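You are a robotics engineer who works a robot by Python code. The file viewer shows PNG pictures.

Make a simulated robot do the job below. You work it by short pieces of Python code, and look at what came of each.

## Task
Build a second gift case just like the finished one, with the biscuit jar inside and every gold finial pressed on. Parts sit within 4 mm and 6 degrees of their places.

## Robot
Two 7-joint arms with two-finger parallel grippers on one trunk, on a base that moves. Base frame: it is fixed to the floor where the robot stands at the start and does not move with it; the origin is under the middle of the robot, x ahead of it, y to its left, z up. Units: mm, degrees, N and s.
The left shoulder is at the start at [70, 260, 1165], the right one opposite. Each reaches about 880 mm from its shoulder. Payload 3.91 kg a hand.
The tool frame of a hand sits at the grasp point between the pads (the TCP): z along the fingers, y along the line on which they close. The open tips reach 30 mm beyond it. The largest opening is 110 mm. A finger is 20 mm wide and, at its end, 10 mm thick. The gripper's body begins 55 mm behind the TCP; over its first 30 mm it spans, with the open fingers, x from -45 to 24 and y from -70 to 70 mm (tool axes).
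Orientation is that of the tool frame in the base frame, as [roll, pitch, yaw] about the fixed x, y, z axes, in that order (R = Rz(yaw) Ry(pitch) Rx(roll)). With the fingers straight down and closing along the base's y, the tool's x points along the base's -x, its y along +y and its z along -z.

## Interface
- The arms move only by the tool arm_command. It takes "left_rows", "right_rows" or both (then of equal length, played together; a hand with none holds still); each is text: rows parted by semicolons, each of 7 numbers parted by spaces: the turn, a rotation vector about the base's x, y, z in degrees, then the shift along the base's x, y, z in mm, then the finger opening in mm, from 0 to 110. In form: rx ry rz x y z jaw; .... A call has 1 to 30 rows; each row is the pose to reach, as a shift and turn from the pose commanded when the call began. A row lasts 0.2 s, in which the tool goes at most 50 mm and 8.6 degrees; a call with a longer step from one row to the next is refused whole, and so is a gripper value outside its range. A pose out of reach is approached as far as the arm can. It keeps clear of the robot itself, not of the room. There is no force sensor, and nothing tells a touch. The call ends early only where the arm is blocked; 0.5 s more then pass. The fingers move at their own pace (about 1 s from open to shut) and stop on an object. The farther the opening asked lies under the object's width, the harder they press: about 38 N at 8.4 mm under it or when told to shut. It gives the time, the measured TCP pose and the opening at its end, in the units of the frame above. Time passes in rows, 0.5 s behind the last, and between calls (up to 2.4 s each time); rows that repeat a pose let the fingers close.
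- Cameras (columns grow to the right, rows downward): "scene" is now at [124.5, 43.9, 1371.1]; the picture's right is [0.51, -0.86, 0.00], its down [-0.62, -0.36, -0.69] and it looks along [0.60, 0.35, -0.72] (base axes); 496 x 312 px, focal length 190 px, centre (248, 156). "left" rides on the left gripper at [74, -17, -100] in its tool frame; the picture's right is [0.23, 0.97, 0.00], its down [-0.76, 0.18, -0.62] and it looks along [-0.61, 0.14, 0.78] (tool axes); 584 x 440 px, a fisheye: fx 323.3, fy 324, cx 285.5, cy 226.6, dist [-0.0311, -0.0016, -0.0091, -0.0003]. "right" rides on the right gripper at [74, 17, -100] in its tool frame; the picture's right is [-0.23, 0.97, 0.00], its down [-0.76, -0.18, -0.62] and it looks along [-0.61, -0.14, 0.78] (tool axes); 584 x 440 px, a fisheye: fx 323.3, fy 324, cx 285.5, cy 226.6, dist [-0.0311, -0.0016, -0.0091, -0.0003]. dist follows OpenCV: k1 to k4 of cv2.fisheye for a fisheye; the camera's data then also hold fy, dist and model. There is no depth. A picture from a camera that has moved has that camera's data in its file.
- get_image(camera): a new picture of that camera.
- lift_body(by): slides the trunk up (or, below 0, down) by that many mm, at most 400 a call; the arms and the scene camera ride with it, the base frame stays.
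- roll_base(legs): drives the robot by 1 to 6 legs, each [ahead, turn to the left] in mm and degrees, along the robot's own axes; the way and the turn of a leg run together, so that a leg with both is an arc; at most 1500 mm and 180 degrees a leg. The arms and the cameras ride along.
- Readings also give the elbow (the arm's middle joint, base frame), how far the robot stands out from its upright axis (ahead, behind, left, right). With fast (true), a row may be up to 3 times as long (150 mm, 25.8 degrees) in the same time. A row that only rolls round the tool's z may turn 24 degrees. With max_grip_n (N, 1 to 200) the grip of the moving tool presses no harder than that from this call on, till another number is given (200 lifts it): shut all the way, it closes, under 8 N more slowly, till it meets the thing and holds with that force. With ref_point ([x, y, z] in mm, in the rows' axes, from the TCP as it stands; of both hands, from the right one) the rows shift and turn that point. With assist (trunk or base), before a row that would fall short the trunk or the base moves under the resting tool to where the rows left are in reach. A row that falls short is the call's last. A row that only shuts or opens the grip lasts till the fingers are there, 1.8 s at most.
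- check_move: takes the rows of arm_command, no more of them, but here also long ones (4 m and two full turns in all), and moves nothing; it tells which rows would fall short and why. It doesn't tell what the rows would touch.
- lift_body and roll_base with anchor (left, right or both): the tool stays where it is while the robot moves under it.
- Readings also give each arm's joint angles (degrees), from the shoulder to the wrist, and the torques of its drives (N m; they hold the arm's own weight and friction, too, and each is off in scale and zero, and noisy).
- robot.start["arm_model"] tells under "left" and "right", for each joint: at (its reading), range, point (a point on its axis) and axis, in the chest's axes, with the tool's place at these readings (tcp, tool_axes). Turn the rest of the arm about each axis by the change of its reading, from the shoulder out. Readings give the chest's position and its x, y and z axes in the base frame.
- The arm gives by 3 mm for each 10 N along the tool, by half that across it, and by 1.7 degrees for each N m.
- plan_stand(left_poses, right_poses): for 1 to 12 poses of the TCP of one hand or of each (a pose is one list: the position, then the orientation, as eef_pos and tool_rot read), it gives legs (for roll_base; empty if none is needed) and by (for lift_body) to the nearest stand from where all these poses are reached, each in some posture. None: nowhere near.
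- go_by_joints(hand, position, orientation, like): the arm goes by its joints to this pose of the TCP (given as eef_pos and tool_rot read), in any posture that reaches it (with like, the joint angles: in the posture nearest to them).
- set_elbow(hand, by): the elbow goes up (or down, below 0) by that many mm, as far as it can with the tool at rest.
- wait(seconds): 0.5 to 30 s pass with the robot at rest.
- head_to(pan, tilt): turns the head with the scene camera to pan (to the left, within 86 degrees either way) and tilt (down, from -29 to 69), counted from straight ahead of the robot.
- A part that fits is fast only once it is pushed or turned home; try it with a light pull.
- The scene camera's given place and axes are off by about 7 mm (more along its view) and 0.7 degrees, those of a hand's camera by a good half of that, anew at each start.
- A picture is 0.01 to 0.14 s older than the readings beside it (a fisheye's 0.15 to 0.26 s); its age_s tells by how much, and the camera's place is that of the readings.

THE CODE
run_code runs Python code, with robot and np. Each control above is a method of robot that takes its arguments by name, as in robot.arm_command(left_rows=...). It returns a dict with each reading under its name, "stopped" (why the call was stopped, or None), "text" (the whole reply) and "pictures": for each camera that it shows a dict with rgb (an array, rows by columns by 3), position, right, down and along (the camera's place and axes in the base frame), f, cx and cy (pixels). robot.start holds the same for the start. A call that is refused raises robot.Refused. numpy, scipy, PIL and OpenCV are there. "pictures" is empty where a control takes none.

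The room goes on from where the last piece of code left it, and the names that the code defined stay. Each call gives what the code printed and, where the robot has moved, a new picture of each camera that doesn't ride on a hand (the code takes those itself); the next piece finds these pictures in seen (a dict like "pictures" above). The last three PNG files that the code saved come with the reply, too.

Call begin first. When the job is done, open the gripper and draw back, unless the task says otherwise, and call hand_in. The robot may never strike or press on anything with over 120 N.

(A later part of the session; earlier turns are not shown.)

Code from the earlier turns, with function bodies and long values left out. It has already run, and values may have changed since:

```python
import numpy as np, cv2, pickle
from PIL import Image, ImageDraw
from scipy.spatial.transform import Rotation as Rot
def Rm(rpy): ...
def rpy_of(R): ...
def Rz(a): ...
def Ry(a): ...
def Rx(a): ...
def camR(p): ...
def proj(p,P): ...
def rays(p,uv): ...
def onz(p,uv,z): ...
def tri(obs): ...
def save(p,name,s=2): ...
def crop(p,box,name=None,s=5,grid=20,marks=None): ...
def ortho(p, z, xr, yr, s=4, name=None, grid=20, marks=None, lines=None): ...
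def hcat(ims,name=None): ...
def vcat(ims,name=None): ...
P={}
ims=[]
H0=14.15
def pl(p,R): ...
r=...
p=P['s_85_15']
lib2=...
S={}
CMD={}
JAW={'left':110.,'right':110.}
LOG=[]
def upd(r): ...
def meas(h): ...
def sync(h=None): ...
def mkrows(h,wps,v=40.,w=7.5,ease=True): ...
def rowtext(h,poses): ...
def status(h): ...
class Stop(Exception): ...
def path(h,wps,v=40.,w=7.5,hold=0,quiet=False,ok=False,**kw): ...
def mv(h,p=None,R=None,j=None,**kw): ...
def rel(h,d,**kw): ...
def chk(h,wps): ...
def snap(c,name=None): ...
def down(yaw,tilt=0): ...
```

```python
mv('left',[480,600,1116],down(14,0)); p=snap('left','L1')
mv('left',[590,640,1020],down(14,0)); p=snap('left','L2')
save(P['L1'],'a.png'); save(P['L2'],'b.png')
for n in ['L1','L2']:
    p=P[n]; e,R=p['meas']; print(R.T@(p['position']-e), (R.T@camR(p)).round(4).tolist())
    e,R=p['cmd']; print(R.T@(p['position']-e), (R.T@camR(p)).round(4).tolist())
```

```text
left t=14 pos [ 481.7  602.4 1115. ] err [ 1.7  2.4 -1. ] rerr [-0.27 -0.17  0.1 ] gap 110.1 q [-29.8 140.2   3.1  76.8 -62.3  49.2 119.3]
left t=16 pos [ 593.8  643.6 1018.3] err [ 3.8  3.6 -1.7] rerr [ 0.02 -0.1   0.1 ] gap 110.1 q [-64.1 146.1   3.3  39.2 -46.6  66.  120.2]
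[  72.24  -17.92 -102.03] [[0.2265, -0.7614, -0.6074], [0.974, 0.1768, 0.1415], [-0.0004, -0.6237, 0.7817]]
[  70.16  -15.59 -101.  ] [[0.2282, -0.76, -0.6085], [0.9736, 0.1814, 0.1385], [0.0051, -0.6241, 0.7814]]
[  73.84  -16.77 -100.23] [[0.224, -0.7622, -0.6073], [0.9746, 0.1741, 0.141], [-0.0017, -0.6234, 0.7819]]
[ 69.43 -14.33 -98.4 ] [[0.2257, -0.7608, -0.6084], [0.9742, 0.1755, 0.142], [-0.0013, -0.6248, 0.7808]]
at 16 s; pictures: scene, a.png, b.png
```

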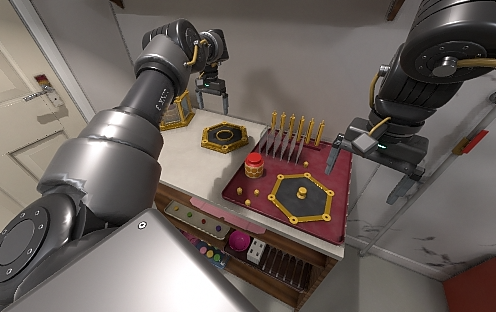

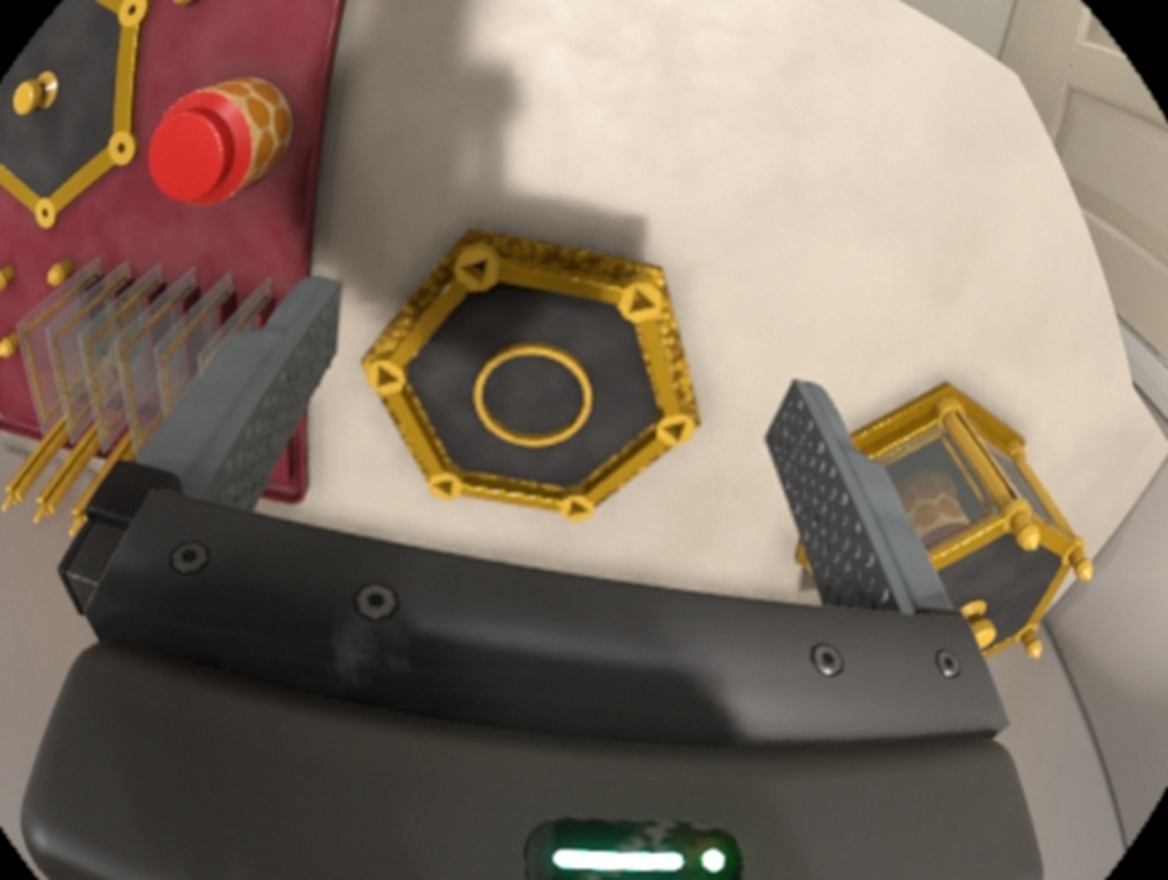

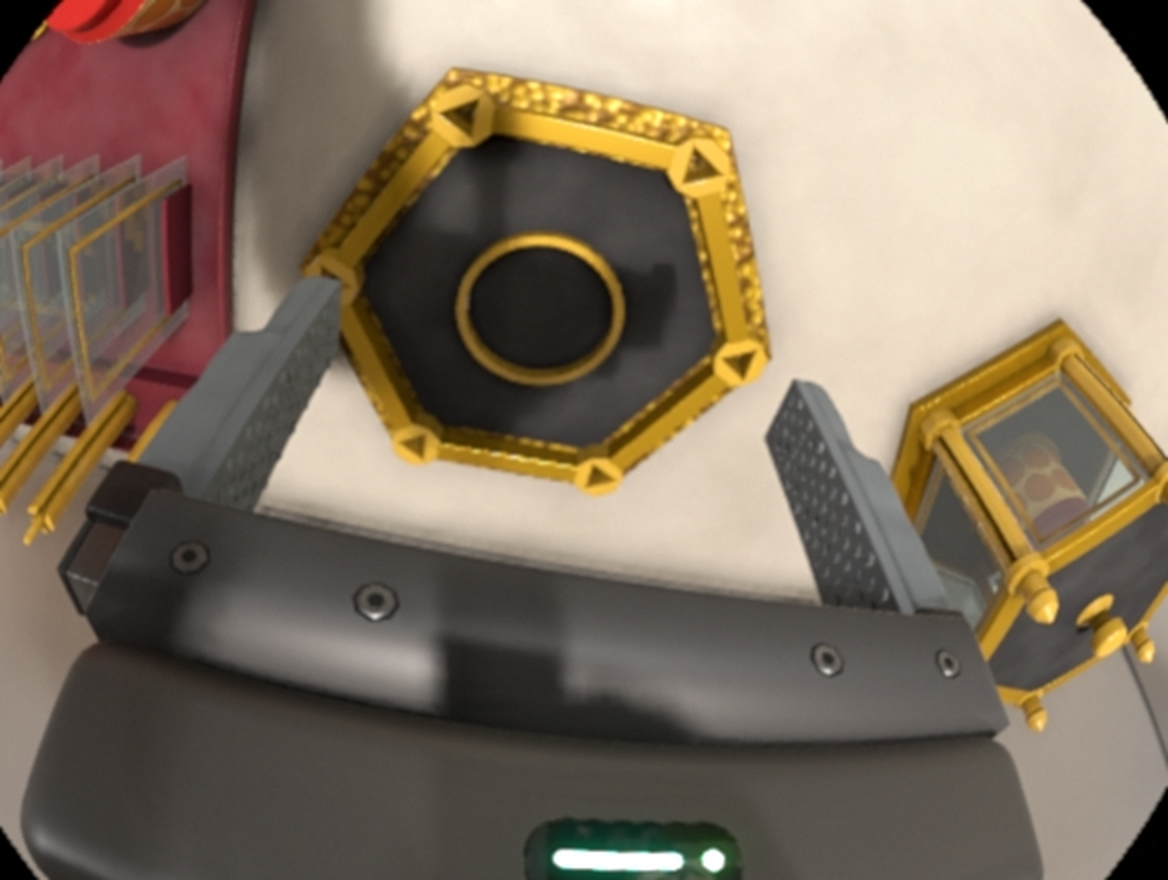

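```python
lib3 = r'''
from scipy.optimize import least_squares
AM=robot.start['arm_model']
def fk(h,q,full=False):
    m=AM[h]; R=np.eye(3); t=np.zeros(3); pts=[]; axs=[]
    for i in range(7):
        a=np.array(m['axis'][i]); a=a/np.linalg.norm(a); p=np.array(m['point'][i])
        pts.append(R@p+t); axs.append(R@a)
        Ri=Rot.from_rotvec(a*np.radians(q[i]-m['at'][i])).as_matrix()
        t=R@(p-Ri@p)+t; R=R@Ri
    T=np.array(m['tool_axes']).T
    if full: return R@np.array(m['tcp'])+t,R@T,np.array(pts),np.array(axs)
    return R@np.array(m['tcp'])+t,R@T
def ik(h,p,R,q0,wc=0.02,it=80):
    rg=np.array(AM[h]['range'],float); mid=rg.mean(1); half=(rg[:,1]-rg[:,0])/2; q=np.clip(np.array(q0,float),rg[:,0],rg[:,1])
    for k in range(it):
        x,Q,pts,axs=fk(h,q,True)
        e=np.r_[p-x,200*Rot.from_matrix(R@Q.T).as_rotvec()]
        J=np.r_[np.cross(axs,x-pts).T,200*axs.T]
        Jp=J.T@np.linalg.inv(J@J.T+25*np.eye(6))
        n=(q-mid)/half; g=-n**7/half*100*wc*(k<it-15)
        dq=Jp@e+(np.eye(7)-np.linalg.pinv(J)@J)@g*3
        m=np.abs(dq).max(); dq=dq*min(1,0.25/max(m,1e-9))
        q=np.clip(q+np.degrees(dq),rg[:,0],rg[:,1])
    x,Q,pts,axs=fk(h,q,True)
    err=np.linalg.norm(np.r_[p-x,200*Rot.from_matrix(R@Q.T).as_rotvec()])
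    return q,err,np.min(np.minimum(q-rg[:,0],rg[:,1]-q)),pts[3]
def uv2xy(u,v): 
    a=np.radians(H0); return np.array([u*np.cos(a)-v*np.sin(a),u*np.sin(a)+v*np.cos(a)])
def tochest(p,R,c=None,C=None):
    c=np.array(S['chest position']) if c is None else c; C=np.array(S['chest axes']).T if C is None else C
    return C.T@(np.array(p)-c),C.T@R
'''
open('lib3.py','w').write(lib3); exec(lib3)
x,Q=fk('left',S['left_joint angles']); print(x+S['chest position'],meas('left')[0])
rng=np.random.default_rng(0)
def sols(h,p,R,c,C,n=14):
    pc,Rc=tochest(p,R,c,C); rg=np.array(AM[h]['range'],float); out=[]
    for i in range(n):
        q,e,m,el=ik(h,pc,Rc,rg[:,0]+rng.random(7)*(rg[:,1]-rg[:,0]))
        if e<1 and not any(np.abs(q-o[0]).max()<15 for o in out): out.append((q,m,C@el+c))
    return sorted(out,key=lambda o:-o[1])
for zc in (1165,1350):
  c=np.r_[uv2xy(135,400),zc]; C=Rz(H0+45)
  for name,u,v,yaw in [('post1',949,287,0),('post6',951,49,0),('plate',806,477,0),('plate90',806,477,90),('plate-90',806,477,-90)]:
    print(zc,name)
    for q,m,el in sols('right',np.r_[uv2xy(u,v),1000],down(H0+yaw),c,C): print('    ',q.round(0),round(m),el.round(0))
```

```text
[ 592.42  642.98 1016.38] [ 593.8  643.6 1018.3]
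1165 post1
     [ 123.   25.  125.   70.   49.   44. -148.] 22 [ 598.  499. 1333.]
     [ 117.   24.  114.   65.   67.   37. -136.] 17 [ 602.  516. 1305.]
     [-47. 130.  14.  67. -62.  40. 144.] 17 [ 641.  375. 1314.]
     [-43. 136.  -4.  72. -41.  46. 157.] 11 [ 625.  391. 1342.]
     [ 124.   56. -138.   58.  -83.   25.  130.] 1 [ 657.  365. 1271.]
1165 post6
     [-34. 127. -44.  62. -10.  58. 153.] 19 [ 633.  304. 1327.]
     [ 125.   54.  109.   43.   69.   49. -148.] 15 [ 656.  327. 1272.]
     [144.  52. 132.  62.   1.  58. 160.] 12 [ 633.  311. 1328.]
     [147.  55. 143.  61. -23.  57. 143.] 4 [ 634.  296. 1322.]
1165 plate
     [ 119.  -10.  117.   97.   65.   26. -130.] 13 [ 430.  658. 1334.]
1165 plate90
     [121.  -9. 122.  97.  60.  28. 138.] 14 [ 433.  649. 1348.]
     [ 125.   46. -132.   95.  -73.   23.   89.] 11 [ 634.  424. 1312.]
     [-47. 141.  30.  98. -57.  28.  94.] 6 [ 610.  435. 1354.]
1165 plate-90
     [120. -10. 120.  97.  62.  27. -41.] 13 [ 432.  653. 1341.]
     [ 126.   45. -133.   95.  -72.   23.  -91.] 12 [ 633.  424. 1315.]
     [-47. 141.  31.  98. -58.  28. -86.] 6 [ 611.  435. 1353.]
1350 post1
     [  90.   26.  115.   54.   69.   14. -127.] 15 [ 623.  533. 1337.]
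     [ 79.  60. -89.  48. -80.   2. 123.] 4 [ 669.  367. 1308.]
     [  35.   28.   33.   69.    3. -113.   -0.] 2 [ 565.  425. 1098.]
     [  38.   26.   43.   68.  -24. -114.   19.] 1 [ 565.  440. 1103.]
1350 post6
     [ 45.  51.  33.  29.  66. -95. -79.] 18 [ 644.  346. 1207.]
     [ 32.  55.  61.  33. -62. -98.  33.] 17 [ 632.  280. 1193.]
     [  86.   60.  133.   30.   66.   33. -143.] 14 [ 670.  317. 1318.]
     [  29.   47.   44.   51.   29. -105.  -43.] 10 [ 612.  317. 1146.]
     [ 43.  67.  25.  12. -72. -70.  49.] 10 [ 654.  266. 1269.]
1350 plate
1350 plate90
     [  96.   48. -120.   90.  -65.    4.   86.] 19 [ 659.  445. 1364.]
     [ 98.  -8. 123.  91.  58.   7. 143.] 15 [ 461.  686. 1384.]
1350 plate-90
     [102.  -6. 131.  92.  50.  10. -41.] 16 [ 474.  676. 1407.]
     [  89.   50. -107.   88.  -72.    0.  -97.] 12 [ 661.  436. 1337.]
at 16 s; pictures: none, as the robot has not moved
```

```python
print(chk('left',[([480,600,1130],down(14,0)),([400,380,1150],down(0,0))]))
path('left',[([480,600,1130],down(14,0)),([400,380,1150],down(0,0))])
print(S['stands out'],S['left_elbow'])
t=uv2xy(110,400); print(t)
a=np.degrees(np.arctan2(t[1],t[0]))
r=upd(robot.roll_base(legs=[[0,float(a)],[float(np.linalg.norm(t)),0],[0,float(H0+45-a)]])); print(r['text']); sync()
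upd(robot.head_to(pan=-40,tilt=45))
```

```text
every row is in reach
left t=20 pos [ 400.9  379.9 1149.2] err [ 0.9 -0.1 -0.8] rerr [-0.1 -0.1  0.1] gap 110.1 q [-16.1 138.6  31.6 120.  -67.9  42.2 149.6]
[501.0, 284.0, 580.0, 323.0] [179.3, 497.5, 1440.9]
[  8.88 414.75]
time: 27.6
left_eef_pos: [-114.7, 951.8, 1150.3]
left_tool_rot: [-179.9, 0.1, -120.7]
left_finger_gap: 110.1
left_joint angles: [-16.1, 138.6, 31.6, 120.0, -67.9, 42.3, 149.6]
left_joint torques: [13.42, 12.5, 3.34, -4.8, 0.06, -0.04, 0.03]
left_elbow: [-329.0, 817.1, 1439.8]
right_eef_pos: [195.7, 828.4, 1100.4]
right_tool_rot: [-180.0, -0.1, -120.6]
right_finger_gap: 110.1
right_joint angles: [128.0, -7.1, -103.5, 88.8, -71.9, 38.1, -172.5]
right_joint torques: [18.02, 6.21, 7.08, -3.89, -0.13, 0.03, 0.02]
right_elbow: [351.4, 636.5, 1387.7]
trunk travel left (down, up): [-675.0, 265.0]
robot x, y, heading: [9.3, 409.5, 59.1]
stands out: [501.0, 284.0, 581.0, 323.0]
chest position: [7.8, 412.6, 1164.6]
chest axes: [[0.5103, 0.86, 0.0002], [-0.86, 0.5103, -0.0011], [-0.0011, 0.0004, 1.0]]
head pan, tilt: [40.0, 40.0]
at 29 s; pictures: scene
```

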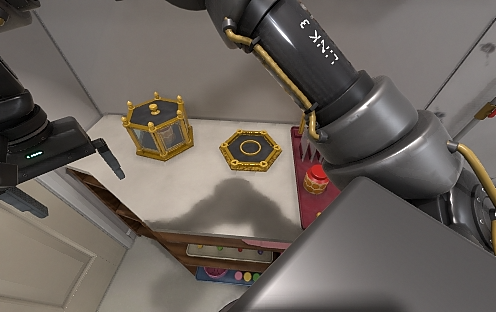

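```python
for tl in (0,20,35):
    print(tl,chk('right',[([330,880,1100],down(45,tl/2)),([440,920,1040],down(40,tl))]))
p=snap('scene'); crop(p,(100,70,340,230),'a.png',s=5)
```

```text
0 right hand would fall short: row 2 (row 2: joint 3, 7 at its end (1 is at the shoulder); short by 34.0 mm and 1.0 degrees; another posture of the arm reaches the last pose; with assist the robot looks for a place from which the rows are in reach)
20 every row is in reach
35 every row is in reach
at 29 s; pictures: scene, a.png
```

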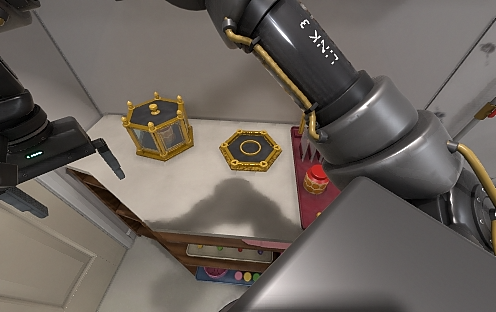

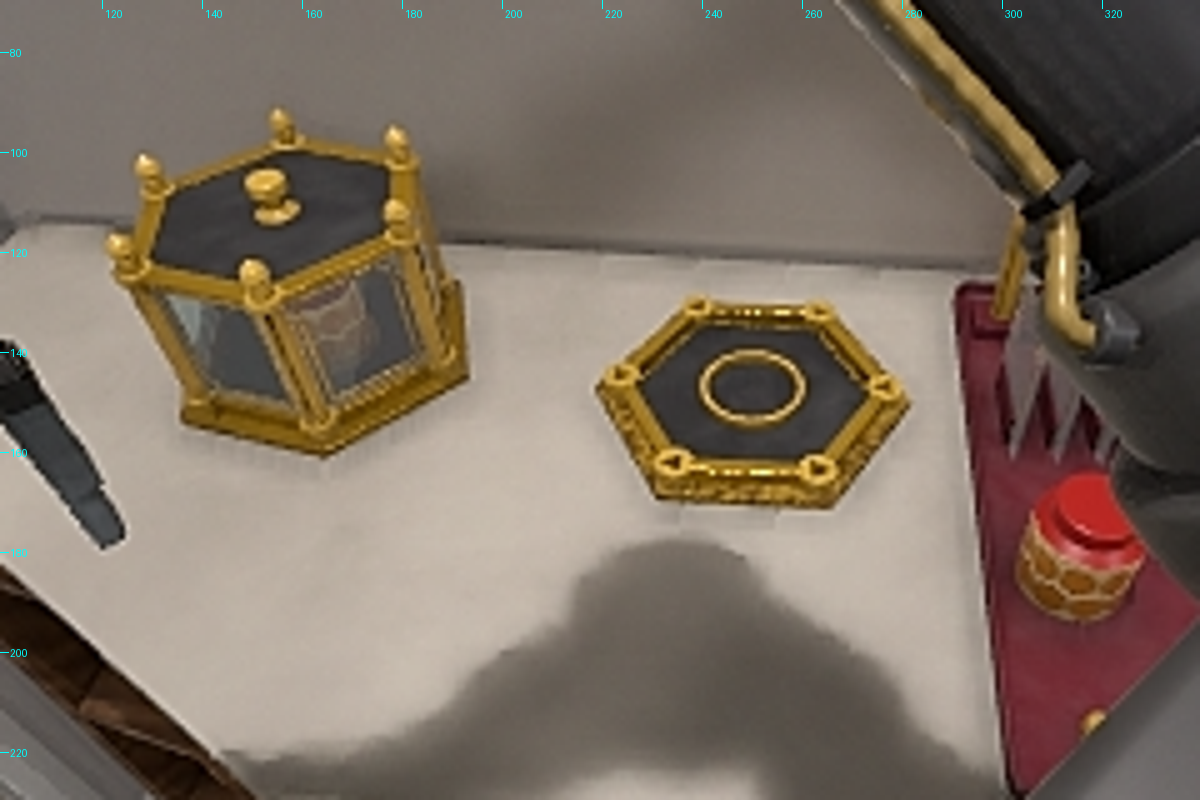

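```python
path('right',[([330,880,1100],down(45,17)),([420,900,1050],down(40,35))])
p=snap('right','RF1')
def show(p,name,s=2,box=None):
    if box is None: box=(0,0,584,330)
    im=crop(p,box,None,s=s,grid=0).rotate(180); 
    if name: im.save(name)
    return im
show(p,'a.png',s=3,box=(40,0,544,340))
```

```text
right t=32 pos [ 422.3  899.3 1050.3] err [ 2.3 -0.7  0.3] rerr [-0.    0.13 -0.14] gap 110.1 q [ 125.8    1.3 -126.8   94.   -64.2    0.4 -162. ]
at 32 s; pictures: scene, a.png
```

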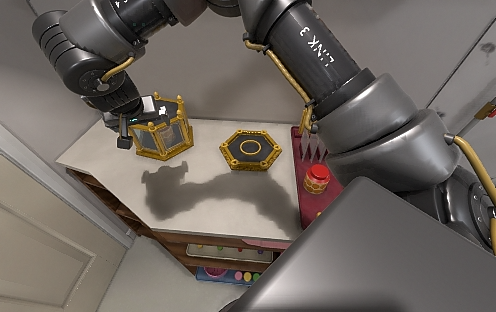

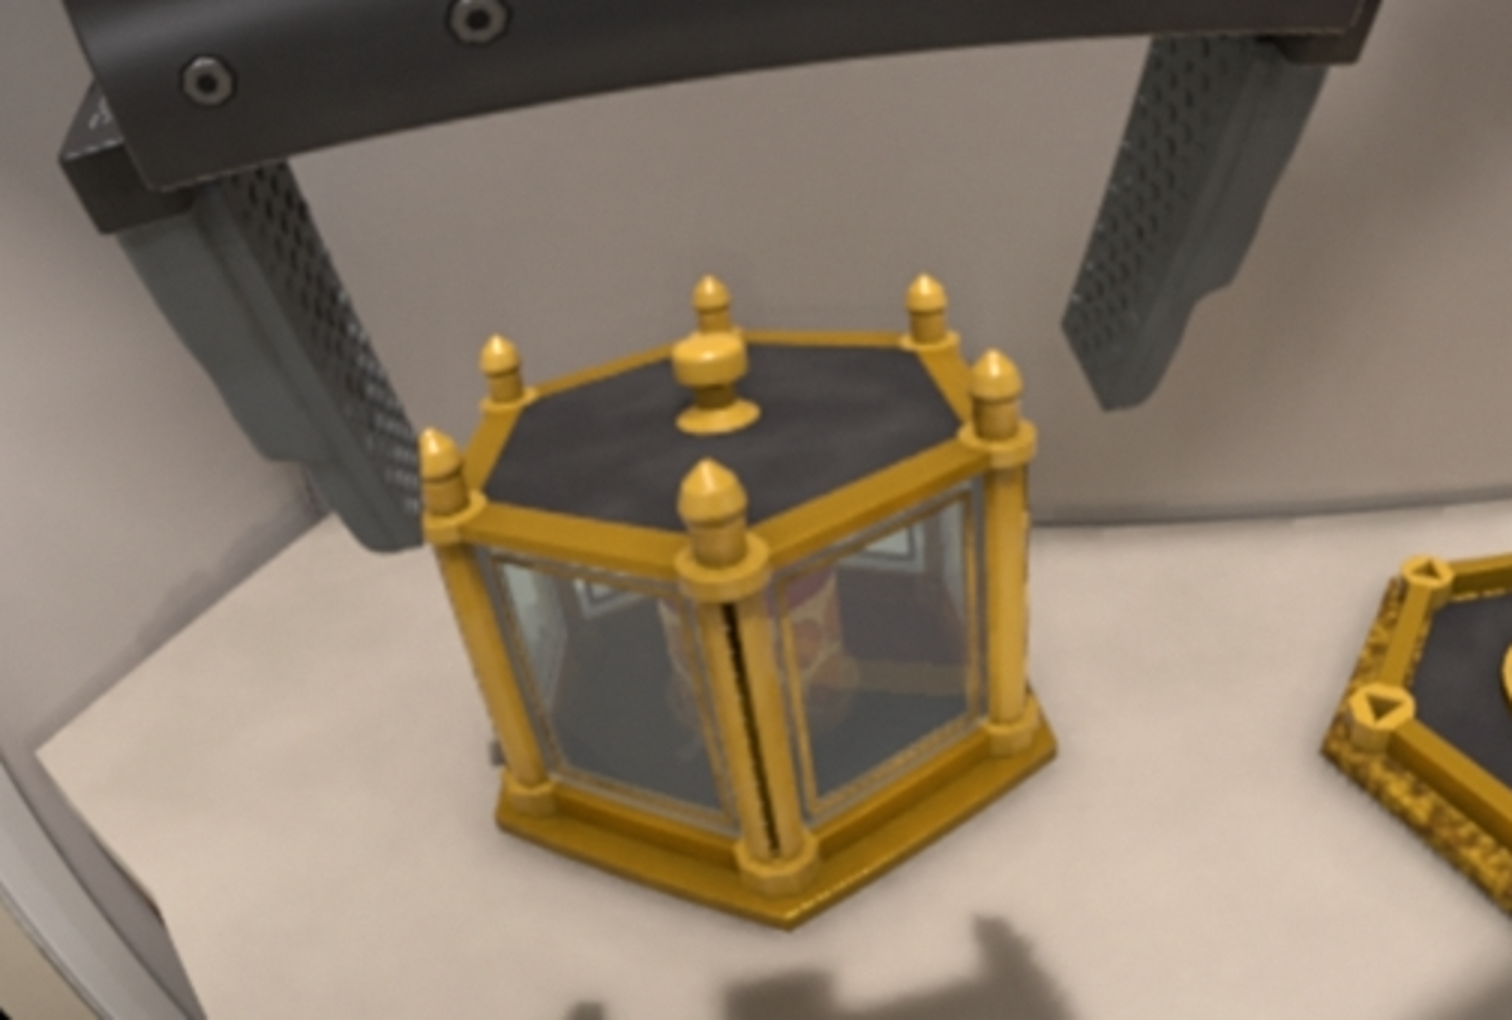

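```python
print(chk('right',[([430,840,980],down(45,45)),([520,800,1060],down(50,30)),([580,680,1060],down(50,10))]))
mv('right',[430,840,980],down(45,45)); p=snap('right','RF2'); show(p,'a.png',s=3,box=(40,0,544,340))
mv('right',[520,800,1060],down(50,30)); p=snap('right','RF3'); show(p,'b.png',s=3,box=(40,0,544,340))
```

```text
right hand would fall short: row 2, 3 (row 2: joint 3, 7 at its end (1 is at the shoulder); short by 18.0 mm and 2.0 degrees; another posture of the arm reaches the last pose; with assist the robot looks for a place from which the rows are in reach)
right t=33 pos [432.  841.7 978.6] err [ 2.   1.7 -1.4] rerr [0.03 0.17 0.24] gap 110.1 q [ 121.1    3.1 -132.2  114.9  -65.   -25.5 -147.5]
right t=35 pos [ 507.6  805.7 1049. ] err [-12.4   5.7 -11. ] rerr [ 1.51 -1.62 -1.15] gap 110.1 q [ 138.3   15.  -145.9  113.3  -42.4   -2.8 -172.3]
at 35 s; pictures: scene, a.png, b.png
```

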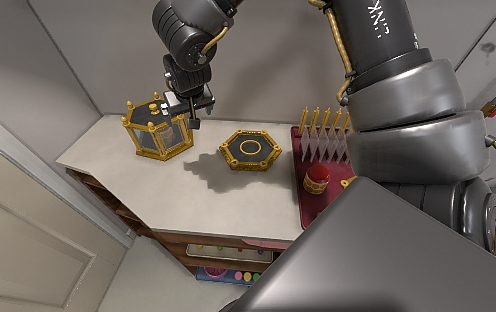

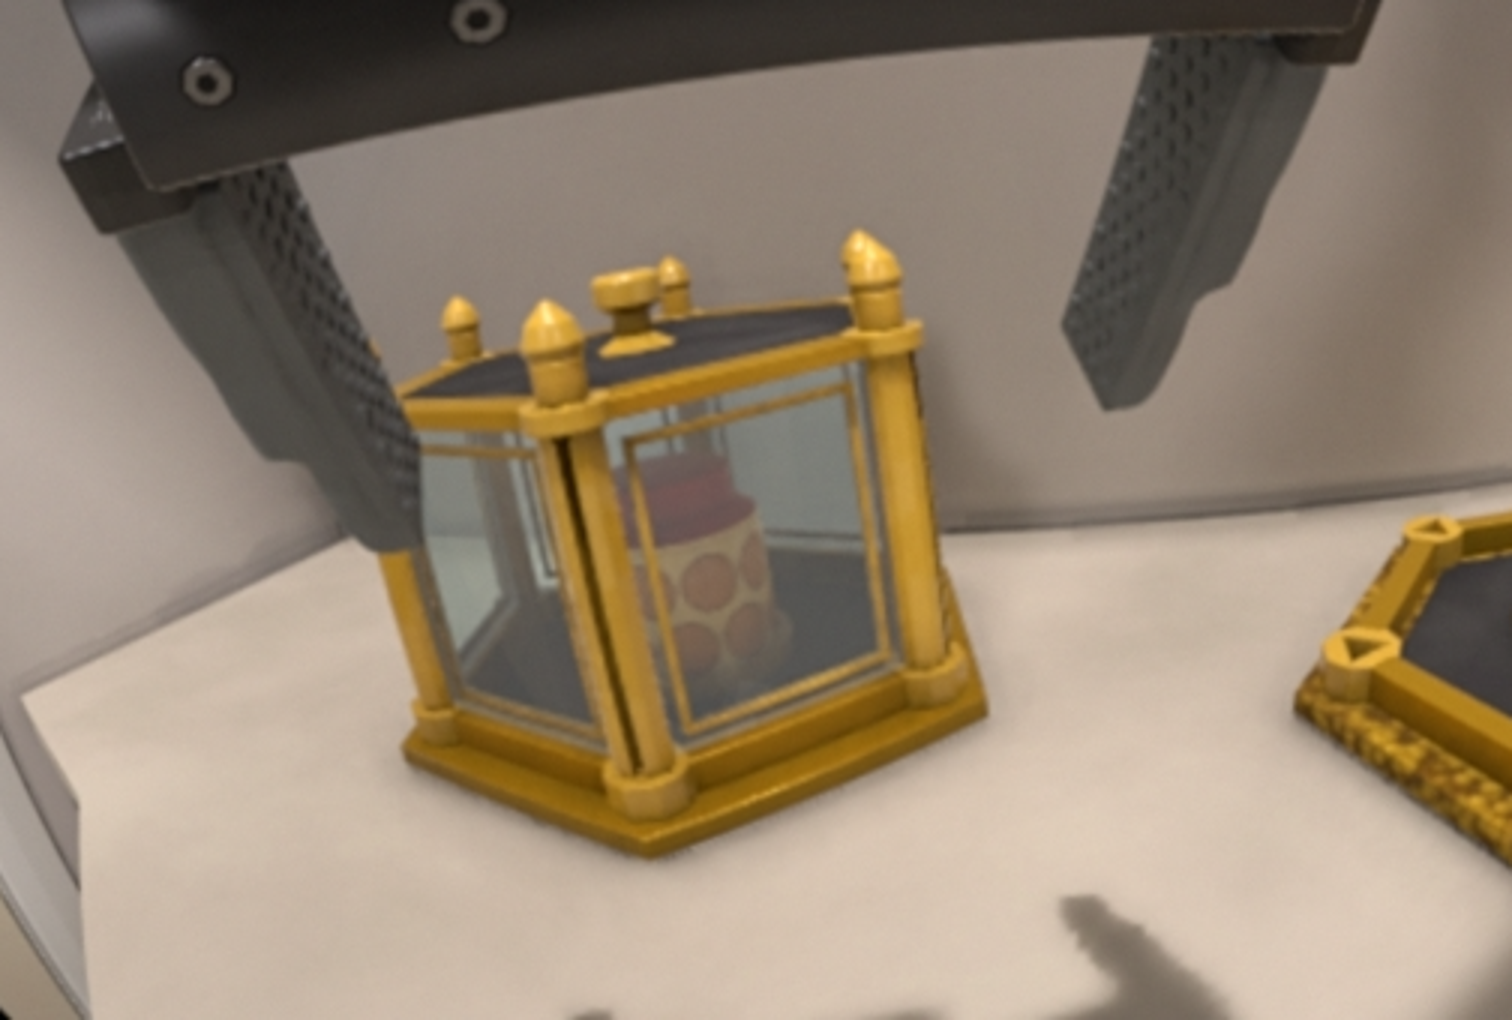

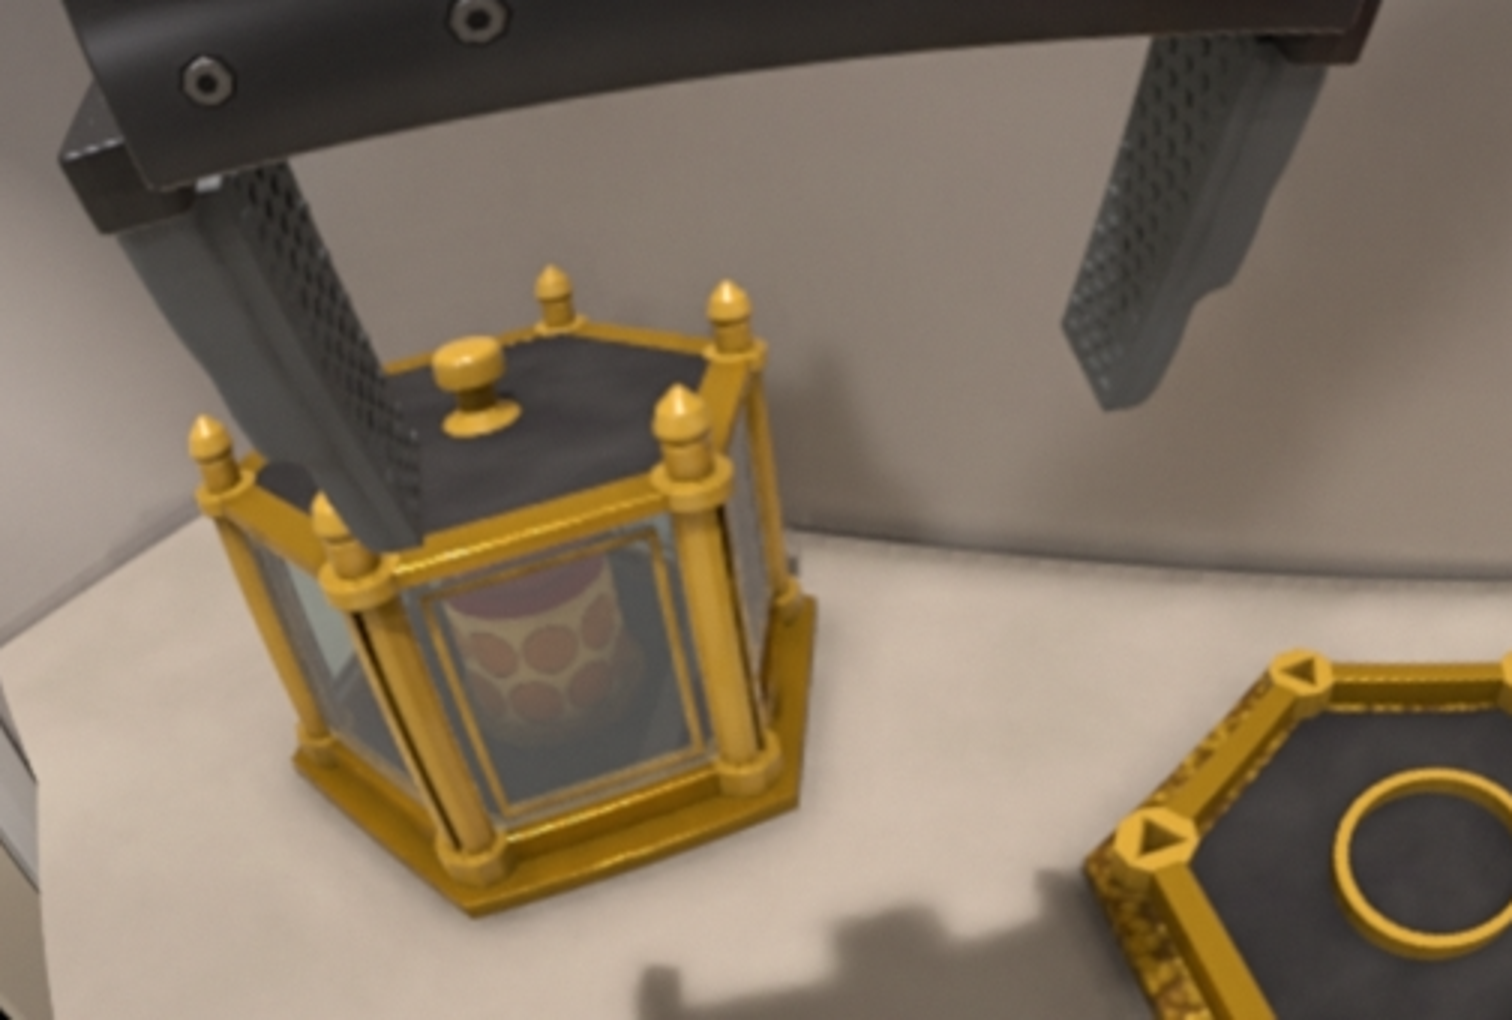

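```python
lib4=r'''
def path(h,wps,v=40.,w=7.5,hold=0,quiet=False,ok=False,check=True,**kw):
    poses=mkrows(h,wps,v,w); poses+= [poses[-1]]*hold
    if check and len(poses)>1:
        sub=poses if len(poses)<=30 else [poses[i] for i in np.unique(np.linspace(0,len(poses)-1,30).round().astype(int))]
        t=robot.check_move(**{h+'_rows':rowtext(h,sub)})['text']
        if 'every row is in reach' not in t: raise Stop(t)
    while poses:
        ch,poses=poses[:30],poses[30:]
        r=upd(robot.arm_command(**{h+'_rows':rowtext(h,ch)},**kw))
        CMD[h]=(ch[-1][0].copy(),ch[-1][1].copy()); JAW[h]=ch[-1][2]
        LOG.append((h,CMD[h],meas(h)))
        extra=r['text'].split('time:')[0].strip()
        if extra: print('NOTE:',extra)
        if r['stopped'] or np.linalg.norm(meas(h)[0]-CMD[h][0])>9:
            print('STOPPED',r['stopped']); print(status(h)); sync(h)
            if ok: return r
            raise Stop(r['stopped'])
    if not quiet: print(status(h))
    return r
'''
open('lib4.py','w').write(lib4); exec(lib4)
sync('right')
r=rel('right',[0,0,30],check=False,ok=True); print(r['text'])
```

```text
right t=36 pos [ 507.   805.6 1077.6] err [-0.6 -0.1 -1.4] rerr [0.06 0.06 0.15] gap 110.1 q [ 142.1   14.5 -146.5  112.8  -41.8    1.3 -172.7]
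time: 36.0
left_eef_pos: [-113.4, 952.6, 1150.4]
left_tool_rot: [-179.9, 0.1, -120.6]
left_finger_gap: 110.1
left_joint angles: [-16.1, 138.6, 31.6, 120.0, -67.9, 42.3, 149.7]
left_joint torques: [13.1, 12.65, 2.86, -4.95, -0.02, 0.02, -0.01]
left_elbow: [-329.9, 817.4, 1438.7]
right_eef_pos: [507.0, 805.6, 1077.6]
right_tool_rot: [-179.8, 32.2, -130.9]
right_finger_gap: 110.1
right_joint angles: [142.1, 14.5, -146.5, 112.8, -41.8, 1.3, -172.7]
right_joint torques: [17.53, -2.04, 4.84, -5.05, -0.31, -0.41, 0.05]
right_elbow: [459.4, 515.2, 1442.5]
right joints allow a turn about the tool's z of: [350.0, 0.0]
trunk travel left (down, up): [-675.0, 265.0]
robot x, y, heading: [9.3, 409.5, 59.2]
stands out: [627.0, 284.0, 580.0, 411.0]
chest position: [7.8, 412.3, 1165.6]
chest axes: [[0.5097, 0.8604, -0.0009], [-0.8604, 0.5097, 0.0], [0.0005, 0.0007, 1.0]]
head pan, tilt: [-40.0, 45.1]
at 36 s; pictures: scene
```

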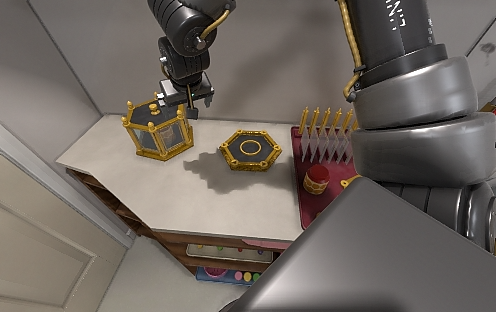

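```python
def D(X,Y,s=3,box=(40,0,544,340)): return (box[2]-X/s-.5, box[3]-Y/s-.5)
a,b,c=P['RF1'],P['RF2'],P['RF3']
print('tip near',tri([(a,D(708,458)),(b,D(545,298))]))
print('tip right',tri([(a,D(993,348)),(b,D(877,242)),(c,D(679,383))]))
print('tip back right',tri([(a,D(924,274)),(b,D(859,229)),(c,D(728,279))]))
print('tip back',tri([(a,D(709,275)),(b,D(670,254)),(c,D(550,264))]))
print('tip left',tri([(a,D(431,427)),(c,D(205,414))]))
print('base corner near',tri([(a,D(790,930)),(b,D(651,858)),(c,D(474,918))]))
print('base corner right',tri([(a,D(1056,754)),(b,D(988,715)),(c,D(798,806))]))
print('frame corners',tri([(a,D(783,577)),(b,D(627,442)),(c,D(422,600))]),tri([(a,D(972,492)),(b,D(851,386)),(c,D(658,530))]),tri([(a,D(813,811)),(b,D(689,732)),(c,D(506,815))]))
print('socket',tri([(a,D(1383,708)),(b,D(1364,648)),(c,D(1160,836))]),tri([(a,D(1428,571)),(b,D(1433,526)),(c,D(1302,669))]))
print('counter corner',tri([(a,D(36,751)),(b,D(20,695))]))
upd(robot.head_to(pan=-45,tilt=5)); p=snap('scene','sh2'); crop(p,(0,0,496,312),'a.png',s=3)
```

```text
tip near (array([514.01, 980.52, 984.19]), array([0.54, 0.54]))
tip right (array([610.54, 929.34, 983.84]), array([1.13, 3.9 , 2.88]))
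tip back right (array([701.12, 987.95, 984.84]), array([1.27, 2.23, 1.59]))
tip back (array([ 692.  , 1093.36,  986.56]), array([1.47, 2.64, 1.86]))
tip left (array([ 504.45, 1085.2 ,  987.06]), array([0.53, 0.53]))
base corner near (array([490.86, 966.32, 812.04]), array([0.96, 2.11, 1.47]))
base corner right (array([608.82, 906.72, 810.68]), array([1.27, 2.14, 1.35]))
frame corners (array([522.98, 968.67, 940.9 ]), array([1.46, 2.31, 1.86])) (array([593.48, 934.73, 938.81]), array([0.31, 1.62, 1.41])) (array([523.56, 970.66, 841.76]), array([1.29, 2.57, 1.82]))
socket (array([638.35, 772.71, 829.25]), array([0.94, 1.59, 0.77])) (array([741.95, 745.23, 831.81]), array([0.98, 1.75, 0.88]))
counter corner (array([ 354.8 , 1380.6 ,  810.69]), array([0.05, 0.05]))
at 37 s; pictures: scene, a.png
```

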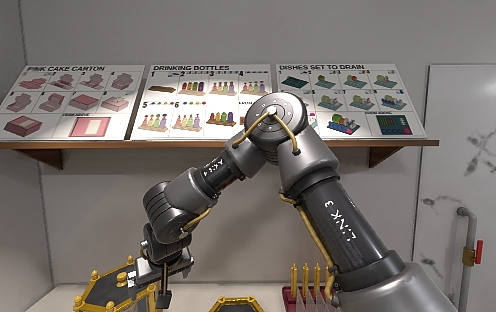

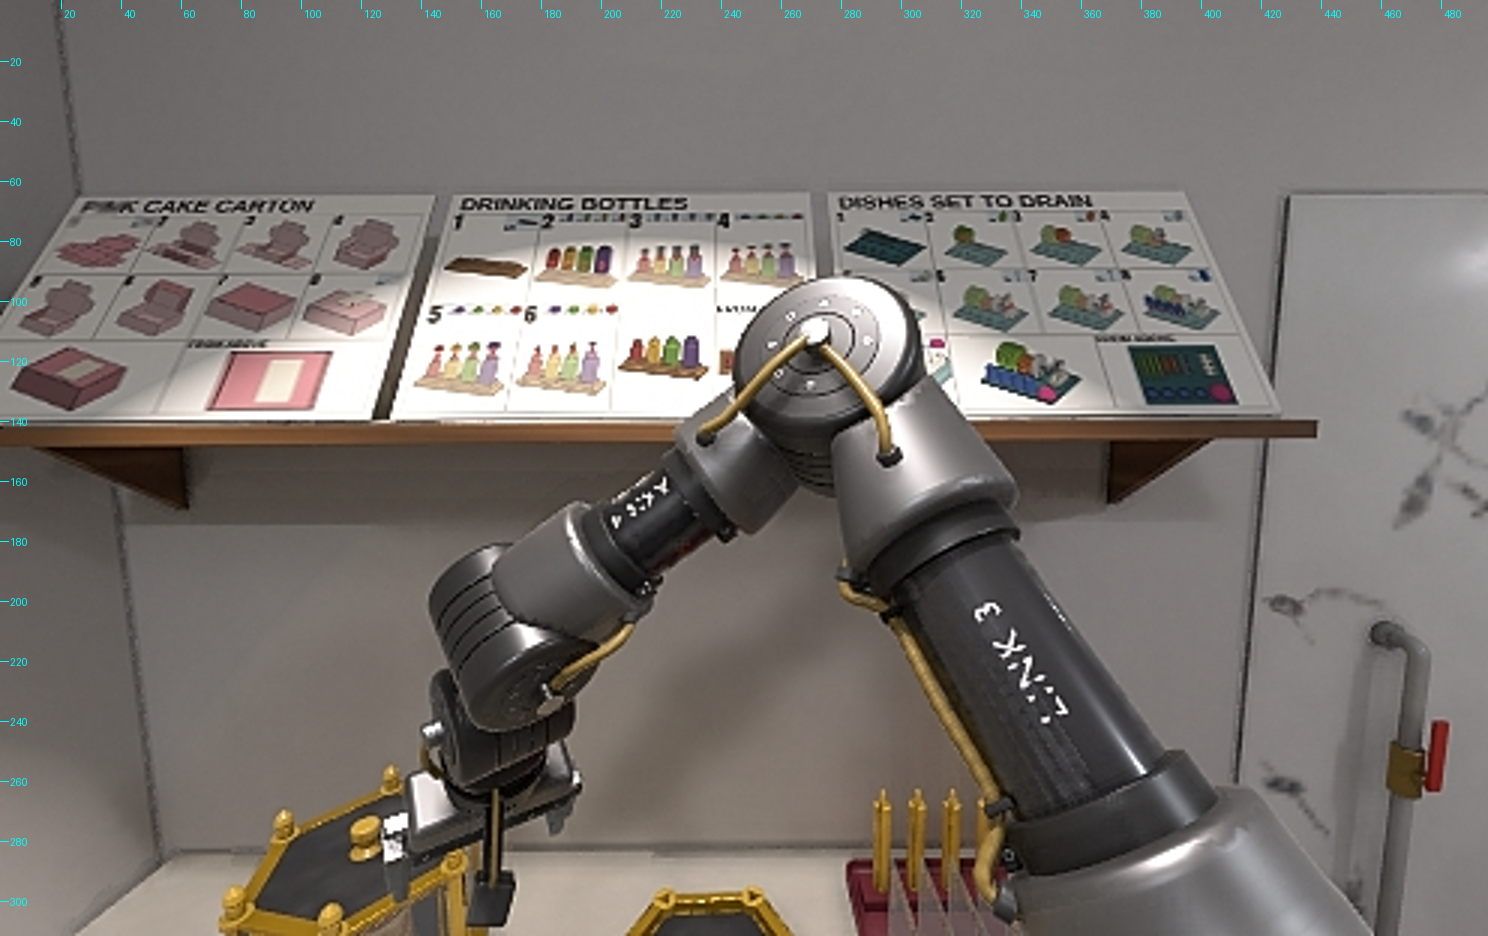

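```python
def UV(p):
    a=np.radians(H0); p=np.array(p,float); return np.r_[p[0]*np.cos(a)+p[1]*np.sin(a),-p[0]*np.sin(a)+p[1]*np.cos(a),p[2:]]
X,e=tri([(P['sh2'],(1316/3,437/3)),(P['s_50_25'],(733/1.5,(1028-936)/1.5))]); print('shelf corner',UV(X),e)
X,e=tri([(P['sh2'],(1113/3,503/3)),(P['s_50_25'],(645/1.5,(1078-936)/1.5))]); print('bracket',UV(X),e)
for uv in [D(1100,521),D(1400,508)]: print('wall',UV(onz(P['RF1'],uv,808)[0]))
for uv in [D(900,546),D(1400,578)]: print('wall',UV(onz(P['RF3'],uv,808)[0]))
print(UV([354.8,1380.6,810]))
for uv in [(400/2,143/2),(700/2,143/2),(1000/2,196/2)]: print('edge',UV(onz(P['left0'],uv,808)[0]))
for uv in [(484/2,176/2),(700/2,87/2)]: print('edge',UV(onz(P['right0'],uv,808)[0]))
print('robot',UV(S['chest position']))
qA=[123,25,125,70,49,44,-148]
for zc in (1065,1165):
 for phi in (45,60):
  c=np.r_[uv2xy(125,420),zc]; C=Rz(H0+phi)
  print('--',zc,phi)
  for name,u,v,z,yaw in [('post1',949,287,950,0),('post1up',949,287,1050,0),('post6',951,49,950,0),('post6up',951,49,1050,0),('plate near',711,422,950,0),('plate near up',711,422,1100,0),('plate far',901,532,950,0),('plate far',901,532,1100,0),('plate left',806,587,950,0),('pane1',790,260,930,0),('pane6',790,60,930,0),('lid',603,39,850,0),('jar',637,236,880,0)]:
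    pc,Rc=tochest(np.r_[uv2xy(u,v),z],down(H0+yaw),c,C); q,e,m,el=ik('right',pc,Rc,qA)
    print('   %-14s'%name,q.round(0),'err',round(e),'margin',round(m),UV(C@el+c).round(0))
```

```text
shelf corner [ 780.14 -100.24 1419.89] [2.81 2.81]
bracket [ 997.05  -54.97 1326.51] [1.06 1.06]
wall [1014.16  707.23  808.  ]
wall [1007.36  518.96  808.  ]
wall [1005.96  751.91  808.  ]
wall [1006.74  477.27  808.  ]
[ 681.54 1251.98  810.  ]
edge [435.39 272.92 808.  ]
edge [440.66 463.15 808.  ]
edge [448.87 702.4  808.  ]
edge [ 445.69 -118.02  808.  ]
edge [452.56  23.52 808.  ]
robot [ 108.76  396.65 1164.8 ]
-- 1065 45
   post1          [ 125.   28.  119.   61.   62.   49. -138.] err 0 margin 22 [ 693.  333. 1239.]
   post1up        [ 137.   32.  127.   52.   60.   69. -134.] err 0 margin 20 [ 672.  289. 1280.]
   post6          [ 137.   59.  118.   33.   62.   69. -150.] err 0 margin 22 [ 688.  134. 1178.]
   post6up        [ 149.   58.  126.   27.   48.   90. -159.] err 0 margin 13 [ 672.  126. 1209.]
   plate near     [ 135.  -14.  119.  123.   53.   28. -152.] err 0 margin 9 [ 510.  525. 1317.]
   plate near up  [ 150.  -14.  115.  109.   62.   52. -140.] err 0 margin 9 [ 453.  473. 1381.]
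   plate far      [ 120.    9.  133.   58.   64.   50. -112.] err 0 margin 14 [ 649.  463. 1232.]
   plate far      [ 135.   17.  147.   48.   46.   82. -117.] err 68 margin 0 [ 640.  390. 1297.]
   plate left     [ 124.   -9.  130.   80.   63.   39. -113.] err 0 margin 14 [ 561.  538. 1262.]
   pane1          [ 125.    9.  101.  110.   61.   27. -168.] err 0 margin 4 [ 637.  436. 1274.]
   pane6          [ 117.   37.   77.   92.   84.   21. -172.] err 20 margin 0 [ 714.  287. 1199.]
   lid            [ 125.   43.   79.  131.   63.    9. -172.] err 181 margin 0 [ 703.  230. 1215.]
   jar            [ 170.   36.  140.  144.  -23.    6. -172.] err 53 margin 0 [ 579.  171. 1352.]
-- 1065 60
   post1          [ 135.   40.   98.   70.   63.   44. -149.] err 0 margin 21 [ 714.  386. 1252.]
   post1up        [ 149.   39.   99.   61.   63.   62. -143.] err 0 margin 21 [ 684.  345. 1299.]
   post6          [ 170.   64.   79.   43.   45.   68. -172.] err 18 margin 0 [ 701.  189. 1202.]
   post6up        [ 170.   60.   84.   34.   37.   85. -172.] err 45 margin 0 [ 694.  201. 1228.]
   plate near     [ 134.    0.   99.  132.   52.   26. -167.] err 0 margin 5 [ 550.  573. 1324.]
   plate near up  [ 146.   -7.   89.  118.   63.   51. -155.] err 0 margin 16 [ 476.  540. 1381.]
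   plate far      [ 127.   17.  117.   78.   58.   42. -129.] err 0 margin 26 [ 649.  534. 1268.]
   plate far      [ 144.   21.  125.   64.   59.   69. -119.] err 0 margin 22 [ 633.  456. 1333.]
   plate left     [ 128.    1.  117.   97.   58.   35. -129.] err 0 margin 24 [ 565.  599. 1289.]
   pane1          [ 118.   29.   76.  113.   79.   22. -172.] err 18 margin 0 [ 704.  484. 1222.]
   pane6          [ 130.   58.   58.   88.   84.   20. -172.] err 43 margin 0 [ 738.  294. 1194.]
   lid            [ 127.   70.   56.  122.   82.    9. -172.] err 191 margin 0 [ 738.  232. 1143.]
   jar            [ 170.   30.   96.  144.   -0.    2. -172.] err 120 margin 0 [ 600.  293. 1373.]
-- 1165 45
   post1          [ 112.   28.  119.   63.   62.   35. -139.] err 0 margin 22 [ 715.  357. 1274.]
   post1up        [ 125.   28.  119.   61.   62.   49. -138.] err 0 margin 22 [ 693.  333. 1339.]
   post6          [ 118.   61.  121.   35.   64.   52. -150.] err 0 margin 20 [ 707.  148. 1227.]
   post6up        [ 137.   59.  118.   33.   62.   69. -150.] err 0 margin 22 [ 688.  134. 1278.]
   plate near     [ 121.  -11.  122.  124.   52.   12. -153.] err 0 margin 12 [ 559.  551. 1347.]
   plate near up  [ 140.  -15.  116.  120.   55.   36. -150.] err 0 margin 8 [ 487.  512. 1442.]
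   plate far      [ 109.    6.  128.   60.   63.   36. -114.] err 0 margin 19 [ 659.  493. 1270.]
   plate far      [ 125.   12.  138.   54.   64.   59. -109.] err 0 margin 9 [ 648.  440. 1356.]
   plate left     [ 114.  -11.  128.   82.   60.   28. -116.] err 0 margin 12 [ 575.  568. 1298.]
   pane1          [ 113.   13.  108.  111.   61.   13. -168.] err 0 margin 4 [ 677.  444. 1298.]
   pane6          [ 100.   39.   88.   92.   84.    7. -172.] err 20 margin 0 [ 735.  289. 1212.]
   lid            [  91.   49.  102.  125.   80.   -7. -172.] err 164 margin 0 [ 734.  227. 1162.]
   jar            [ 160.   53.  146.  141.  -26.  -11. -172.] err 50 margin 0 [ 648.  131. 1356.]
-- 1165 60
   post1          [ 120.   43.  104.   72.   61.   31. -151.] err 0 margin 21 [ 741.  404. 1286.]
   post1up        [ 135.   40.   98.   70.   63.   44. -149.] err 0 margin 21 [ 714.  386. 1352.]
   post6          [ 162.   76.   76.   34.   62.   54. -158.] err 0 margin 8 [ 716.  173. 1225.]
   post6up        [ 170.   64.   79.   43.   45.   68. -172.] err 18 margin 0 [ 701.  189. 1302.]
   plate near     [ 123.    8.  110.  134.   51.    8. -168.] err 0 margin 4 [ 613.  585. 1358.]
   plate near up  [ 138.   -3.   94.  129.   55.   35. -165.] err 0 margin 7 [ 521.  568. 1445.]
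   plate far      [ 115.   18.  118.   80.   58.   29. -130.] err 0 margin 26 [ 670.  562. 1300.]
   plate far      [ 133.   17.  118.   75.   59.   49. -126.] err 0 margin 25 [ 640.  513. 1395.]
   plate left     [ 116.    2.  119.   99.   57.   22. -130.] err 0 margin 25 [ 590.  630. 1319.]
   pane1          [ 104.   33.   89.  113.   79.    8. -172.] err 19 margin 0 [ 733.  485. 1238.]
   pane6          [ 105.   63.   80.   89.   84.    6. -172.] err 42 margin 0 [ 759.  293. 1206.]
   lid            [ 103.   76.   92.  118.   75.   -4. -172.] err 178 margin 0 [ 741.  217. 1178.]
   jar            [ 170.   51.   99.  143.   -2.  -15. -172.] err 117 margin 0 [ 677.  230. 1376.]
at 37 s; pictures: none, as the robot has not moved
```

```python
def W(u,v,z): return np.r_[uv2xy(u,v),z]
def dn(yaw=0,tilt=0): return down(H0+yaw,tilt)
print(UV(CMD['right'][0]))
mv('right',W(620,620,1160),dn(50,20))
tp=W(700,400,1150); tR=dn(-20,0)
q,e,m,el=ik('right',*tochest(tp,tR),qA); print(q,e,m)
try:
    r=upd(robot.go_by_joints(hand='right',position=list(tp),orientation=list(rpy_of(tR)),like=list(q))); print(r['text']); sync('right')
except robot.Refused as ex: print('refused',ex)
upd(robot.head_to(pan=-50,tilt=35));
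```

```text
[ 689.16  657.17 1079.  ]
Traceback (most recent call last):
  File "code16", line 5, in <module>
    mv('right',W(620,620,1160),dn(50,20))
    ~~^^^^^^^^^^^^^^^^^^^^^^^^^^^^^^^^^^^
Stop: right hand would fall short: row 1, 2, 3 (row 1: joint 3, 7 at its end (1 is at the shoulder); short by 37.0 mm and 7.0 degrees; another posture of the arm reaches the last pose; with assist the robot looks for a place from which the rows are in reach)
at 37 s; pictures: scene
```

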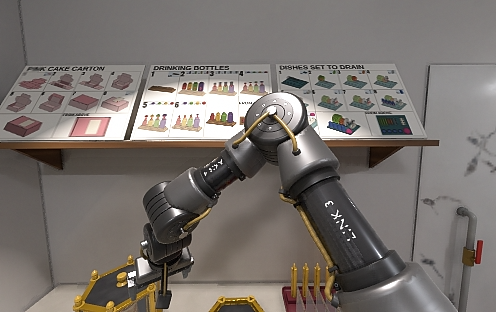

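```python
mv('right',W(640,660,1160),dn(0,20))
tp=W(700,400,1150); tR=dn(-20,0)
q,e,m,el=ik('right',*tochest(tp,tR),qA); print(q,e,m)
try:
    r=upd(robot.go_by_joints(hand='right',position=list(tp),orientation=list(rpy_of(tR)),like=list(q))); print(r['text']); sync('right')
except robot.Refused as ex: print('refused',ex)
upd(robot.head_to(pan=-50,tilt=35));
```

```text
right t=39 pos [ 459.2  795.4 1158.3] err [-0.04 -1.03 -1.7 ] rerr [0.13 0.24 0.22] gap 110.1 q [ 142.9    8.6 -131.7   95.3  -68.    32.4 -151.4]
[ 145.54  -14.16  116.41  114.32   56.51   44.35 -125.7 ] 3.570794390579375e-13 8.835152901859011
refused it found no way there; nothing moved
at 40 s; pictures: scene
```

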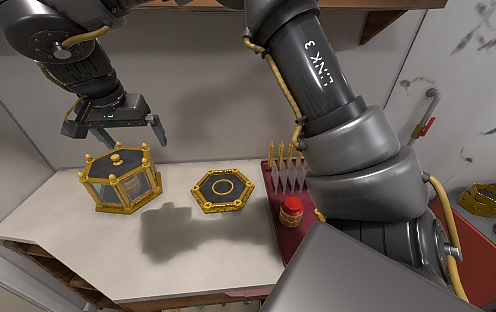

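```python
c=np.array(S['chest position']); C=np.array(S['chest axes']).T
qB=np.array(S['right_joint angles'])
for ang in (-20,-45,-65):
  for tilt in (0,45,90):
    for d in (600,635):
        sh=UV(c+C@np.array([69.8,-260.4,0])); a=np.radians(ang)
        wr=W(sh[0]+d*np.cos(a),sh[1]+d*np.sin(a),1300 if tilt<80 else 1250); R=dn(ang-60,0); R=Rz(H0+ang)@Ry(-tilt)@Rz(-40)@np.diag([-1.,1,-1])
        wr=c+C@np.array([69.8,-260.4,0])+(wr-(c+C@np.array([69.8,-260.4,0])))/np.linalg.norm(wr-(c+C@np.array([69.8,-260.4,0])))*d
        tp=wr+R[:,2]*190
        q1,e1,m1,_=ik('right',*tochest(tp,R),qB); q2,e2,m2,_=ik('right',*tochest(tp,R),[135,50,118,33,62,69,-110])
        xs=np.array([fk('right',q1+(q2-q1)*t)[0] for t in np.linspace(0,1,21)])
        print(ang,tilt,d,UV(tp).round(0),q1.round(0),round(e1),q2.round(0),round(e2),'dev',np.linalg.norm(xs-xs[0],axis=1).max().round(),(xs[:,2].min()-xs[0,2]).round())
```

```text
-20 0 600 [ 893.   64. 1107.] [ 170.   51. -147.  109.  -84.   51. -172.] 415 [144.  42. 103.  60.  59.  58. -99.] 0 dev 737.0 -91.0
-20 0 635 [ 927.   52. 1107.] [ 170.   32. -147.  105.  -28.   95. -172.] 726 [145.  50. 114.  45.  54.  71. -97.] 0 dev 707.0 -207.0
-20 45 600 [1019.   18. 1162.] [ 170.   74. -147.   51.  -73.  -17. -172.] 135 [127.  36.  86.  62.  52.   4. -97.] 0 dev 750.0 -37.0
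-20 45 635 [1053.    6. 1163.] [ 149.   61. -147.   27.  -63.   17. -172.] 190 [128.  43.  89.  46.  50.  11. -92.] 0 dev 629.0 -70.0
-20 90 600 [1080.   -4. 1249.] [  -7.  123.  -39.   70.   -7.  -32. -172.] 0 [118.  33.  95.  70.  10. -34. -86.] 0 dev 331.0 -11.0
-20 90 635 [1113.  -16. 1249.] [ 142.   89. -122.   57.  -10.  -33. -172.] 246 [117.  39.  97.  57.   9. -27. -85.] 0 dev 519.0 -0.0
-45 0 600 [ 757. -150. 1107.] [ 166.   84.  -30.   12.  -24. -115. -172.] 438 [169.  53.  68.  59.  62.  58. -97.] 0 dev 358.0 -44.0
-45 0 635 [ 782. -175. 1107.] [ 170.   88.  -43.   21.  -50. -115. -172.] 367 [ 170.   55.   78.   52.   37.   70. -112.] 30 dev 406.0 -12.0
-45 45 600 [ 852. -245. 1162.] [  28.  129.  -67.   65.  -42.   10. -172.] 6 [143.  55.  58.  62.  55.   1. -95.] 0 dev 485.0 0.0
-45 45 635 [ 877. -270. 1163.] [  37.  116.  -46.   40.  -62.   -1. -172.] 109 [150.  61.  55.  45.  53.   8. -88.] 0 dev 356.0 0.0
-45 90 600 [ 898. -290. 1249.] [  21.  129.  -84.   70.   -5.  -31. -163.] 0 [131.  54.  75.  70.  10. -34. -85.] 0 dev 365.0 -12.0
-45 90 635 [ 923. -315. 1249.] [  11.  123.  -86.   57.   -2.  -24. -153.] 0 [133.  60.  74.  57.   9. -27. -84.] 0 dev 305.0 -26.0
-65 0 600 [ 591. -266. 1107.] [ 122.   78.  -33.  144.  -74.  113. -151.] 748 [170.  51.  40.  62.  58.  58. -99.] 106 dev 505.0 -49.0
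-65 0 635 [ 606. -299. 1107.] [  56.  123. -142.   16.   77.   98.  -68.] 0 [ 170.   50.   53.   58.   27.   68. -118.] 144 dev 511.0 -27.0
-65 45 600 [ 647. -388. 1162.] [ 170.   63.  -56.  136.  -84.  102. -172.] 910 [170.  69.  10.  58.  65.  -8. -85.] 0 dev 688.0 -130.0
-65 45 635 [ 662. -420. 1163.] [ 170.   71.  -54.  127.  -84.   95. -172.] 941 [170.  66.   9.  45.  56.   4. -84.] 87 dev 704.0 -102.0
-65 90 600 [ 675. -446. 1249.] [ 166.   89. -133.  128.  -84.  106. -172.] 911 [140.  73.  44.  70.  12. -37. -66.] 0 dev 736.0 0.0
-65 90 635 [ 689. -478. 1249.] [ 170.   68.  -58.  123.  -84.   89. -172.] 1004 [142.  81.  32.  57.  10. -31. -52.] 0 dev 794.0 -111.0
at 40 s; pictures: none, as the robot has not moved
```

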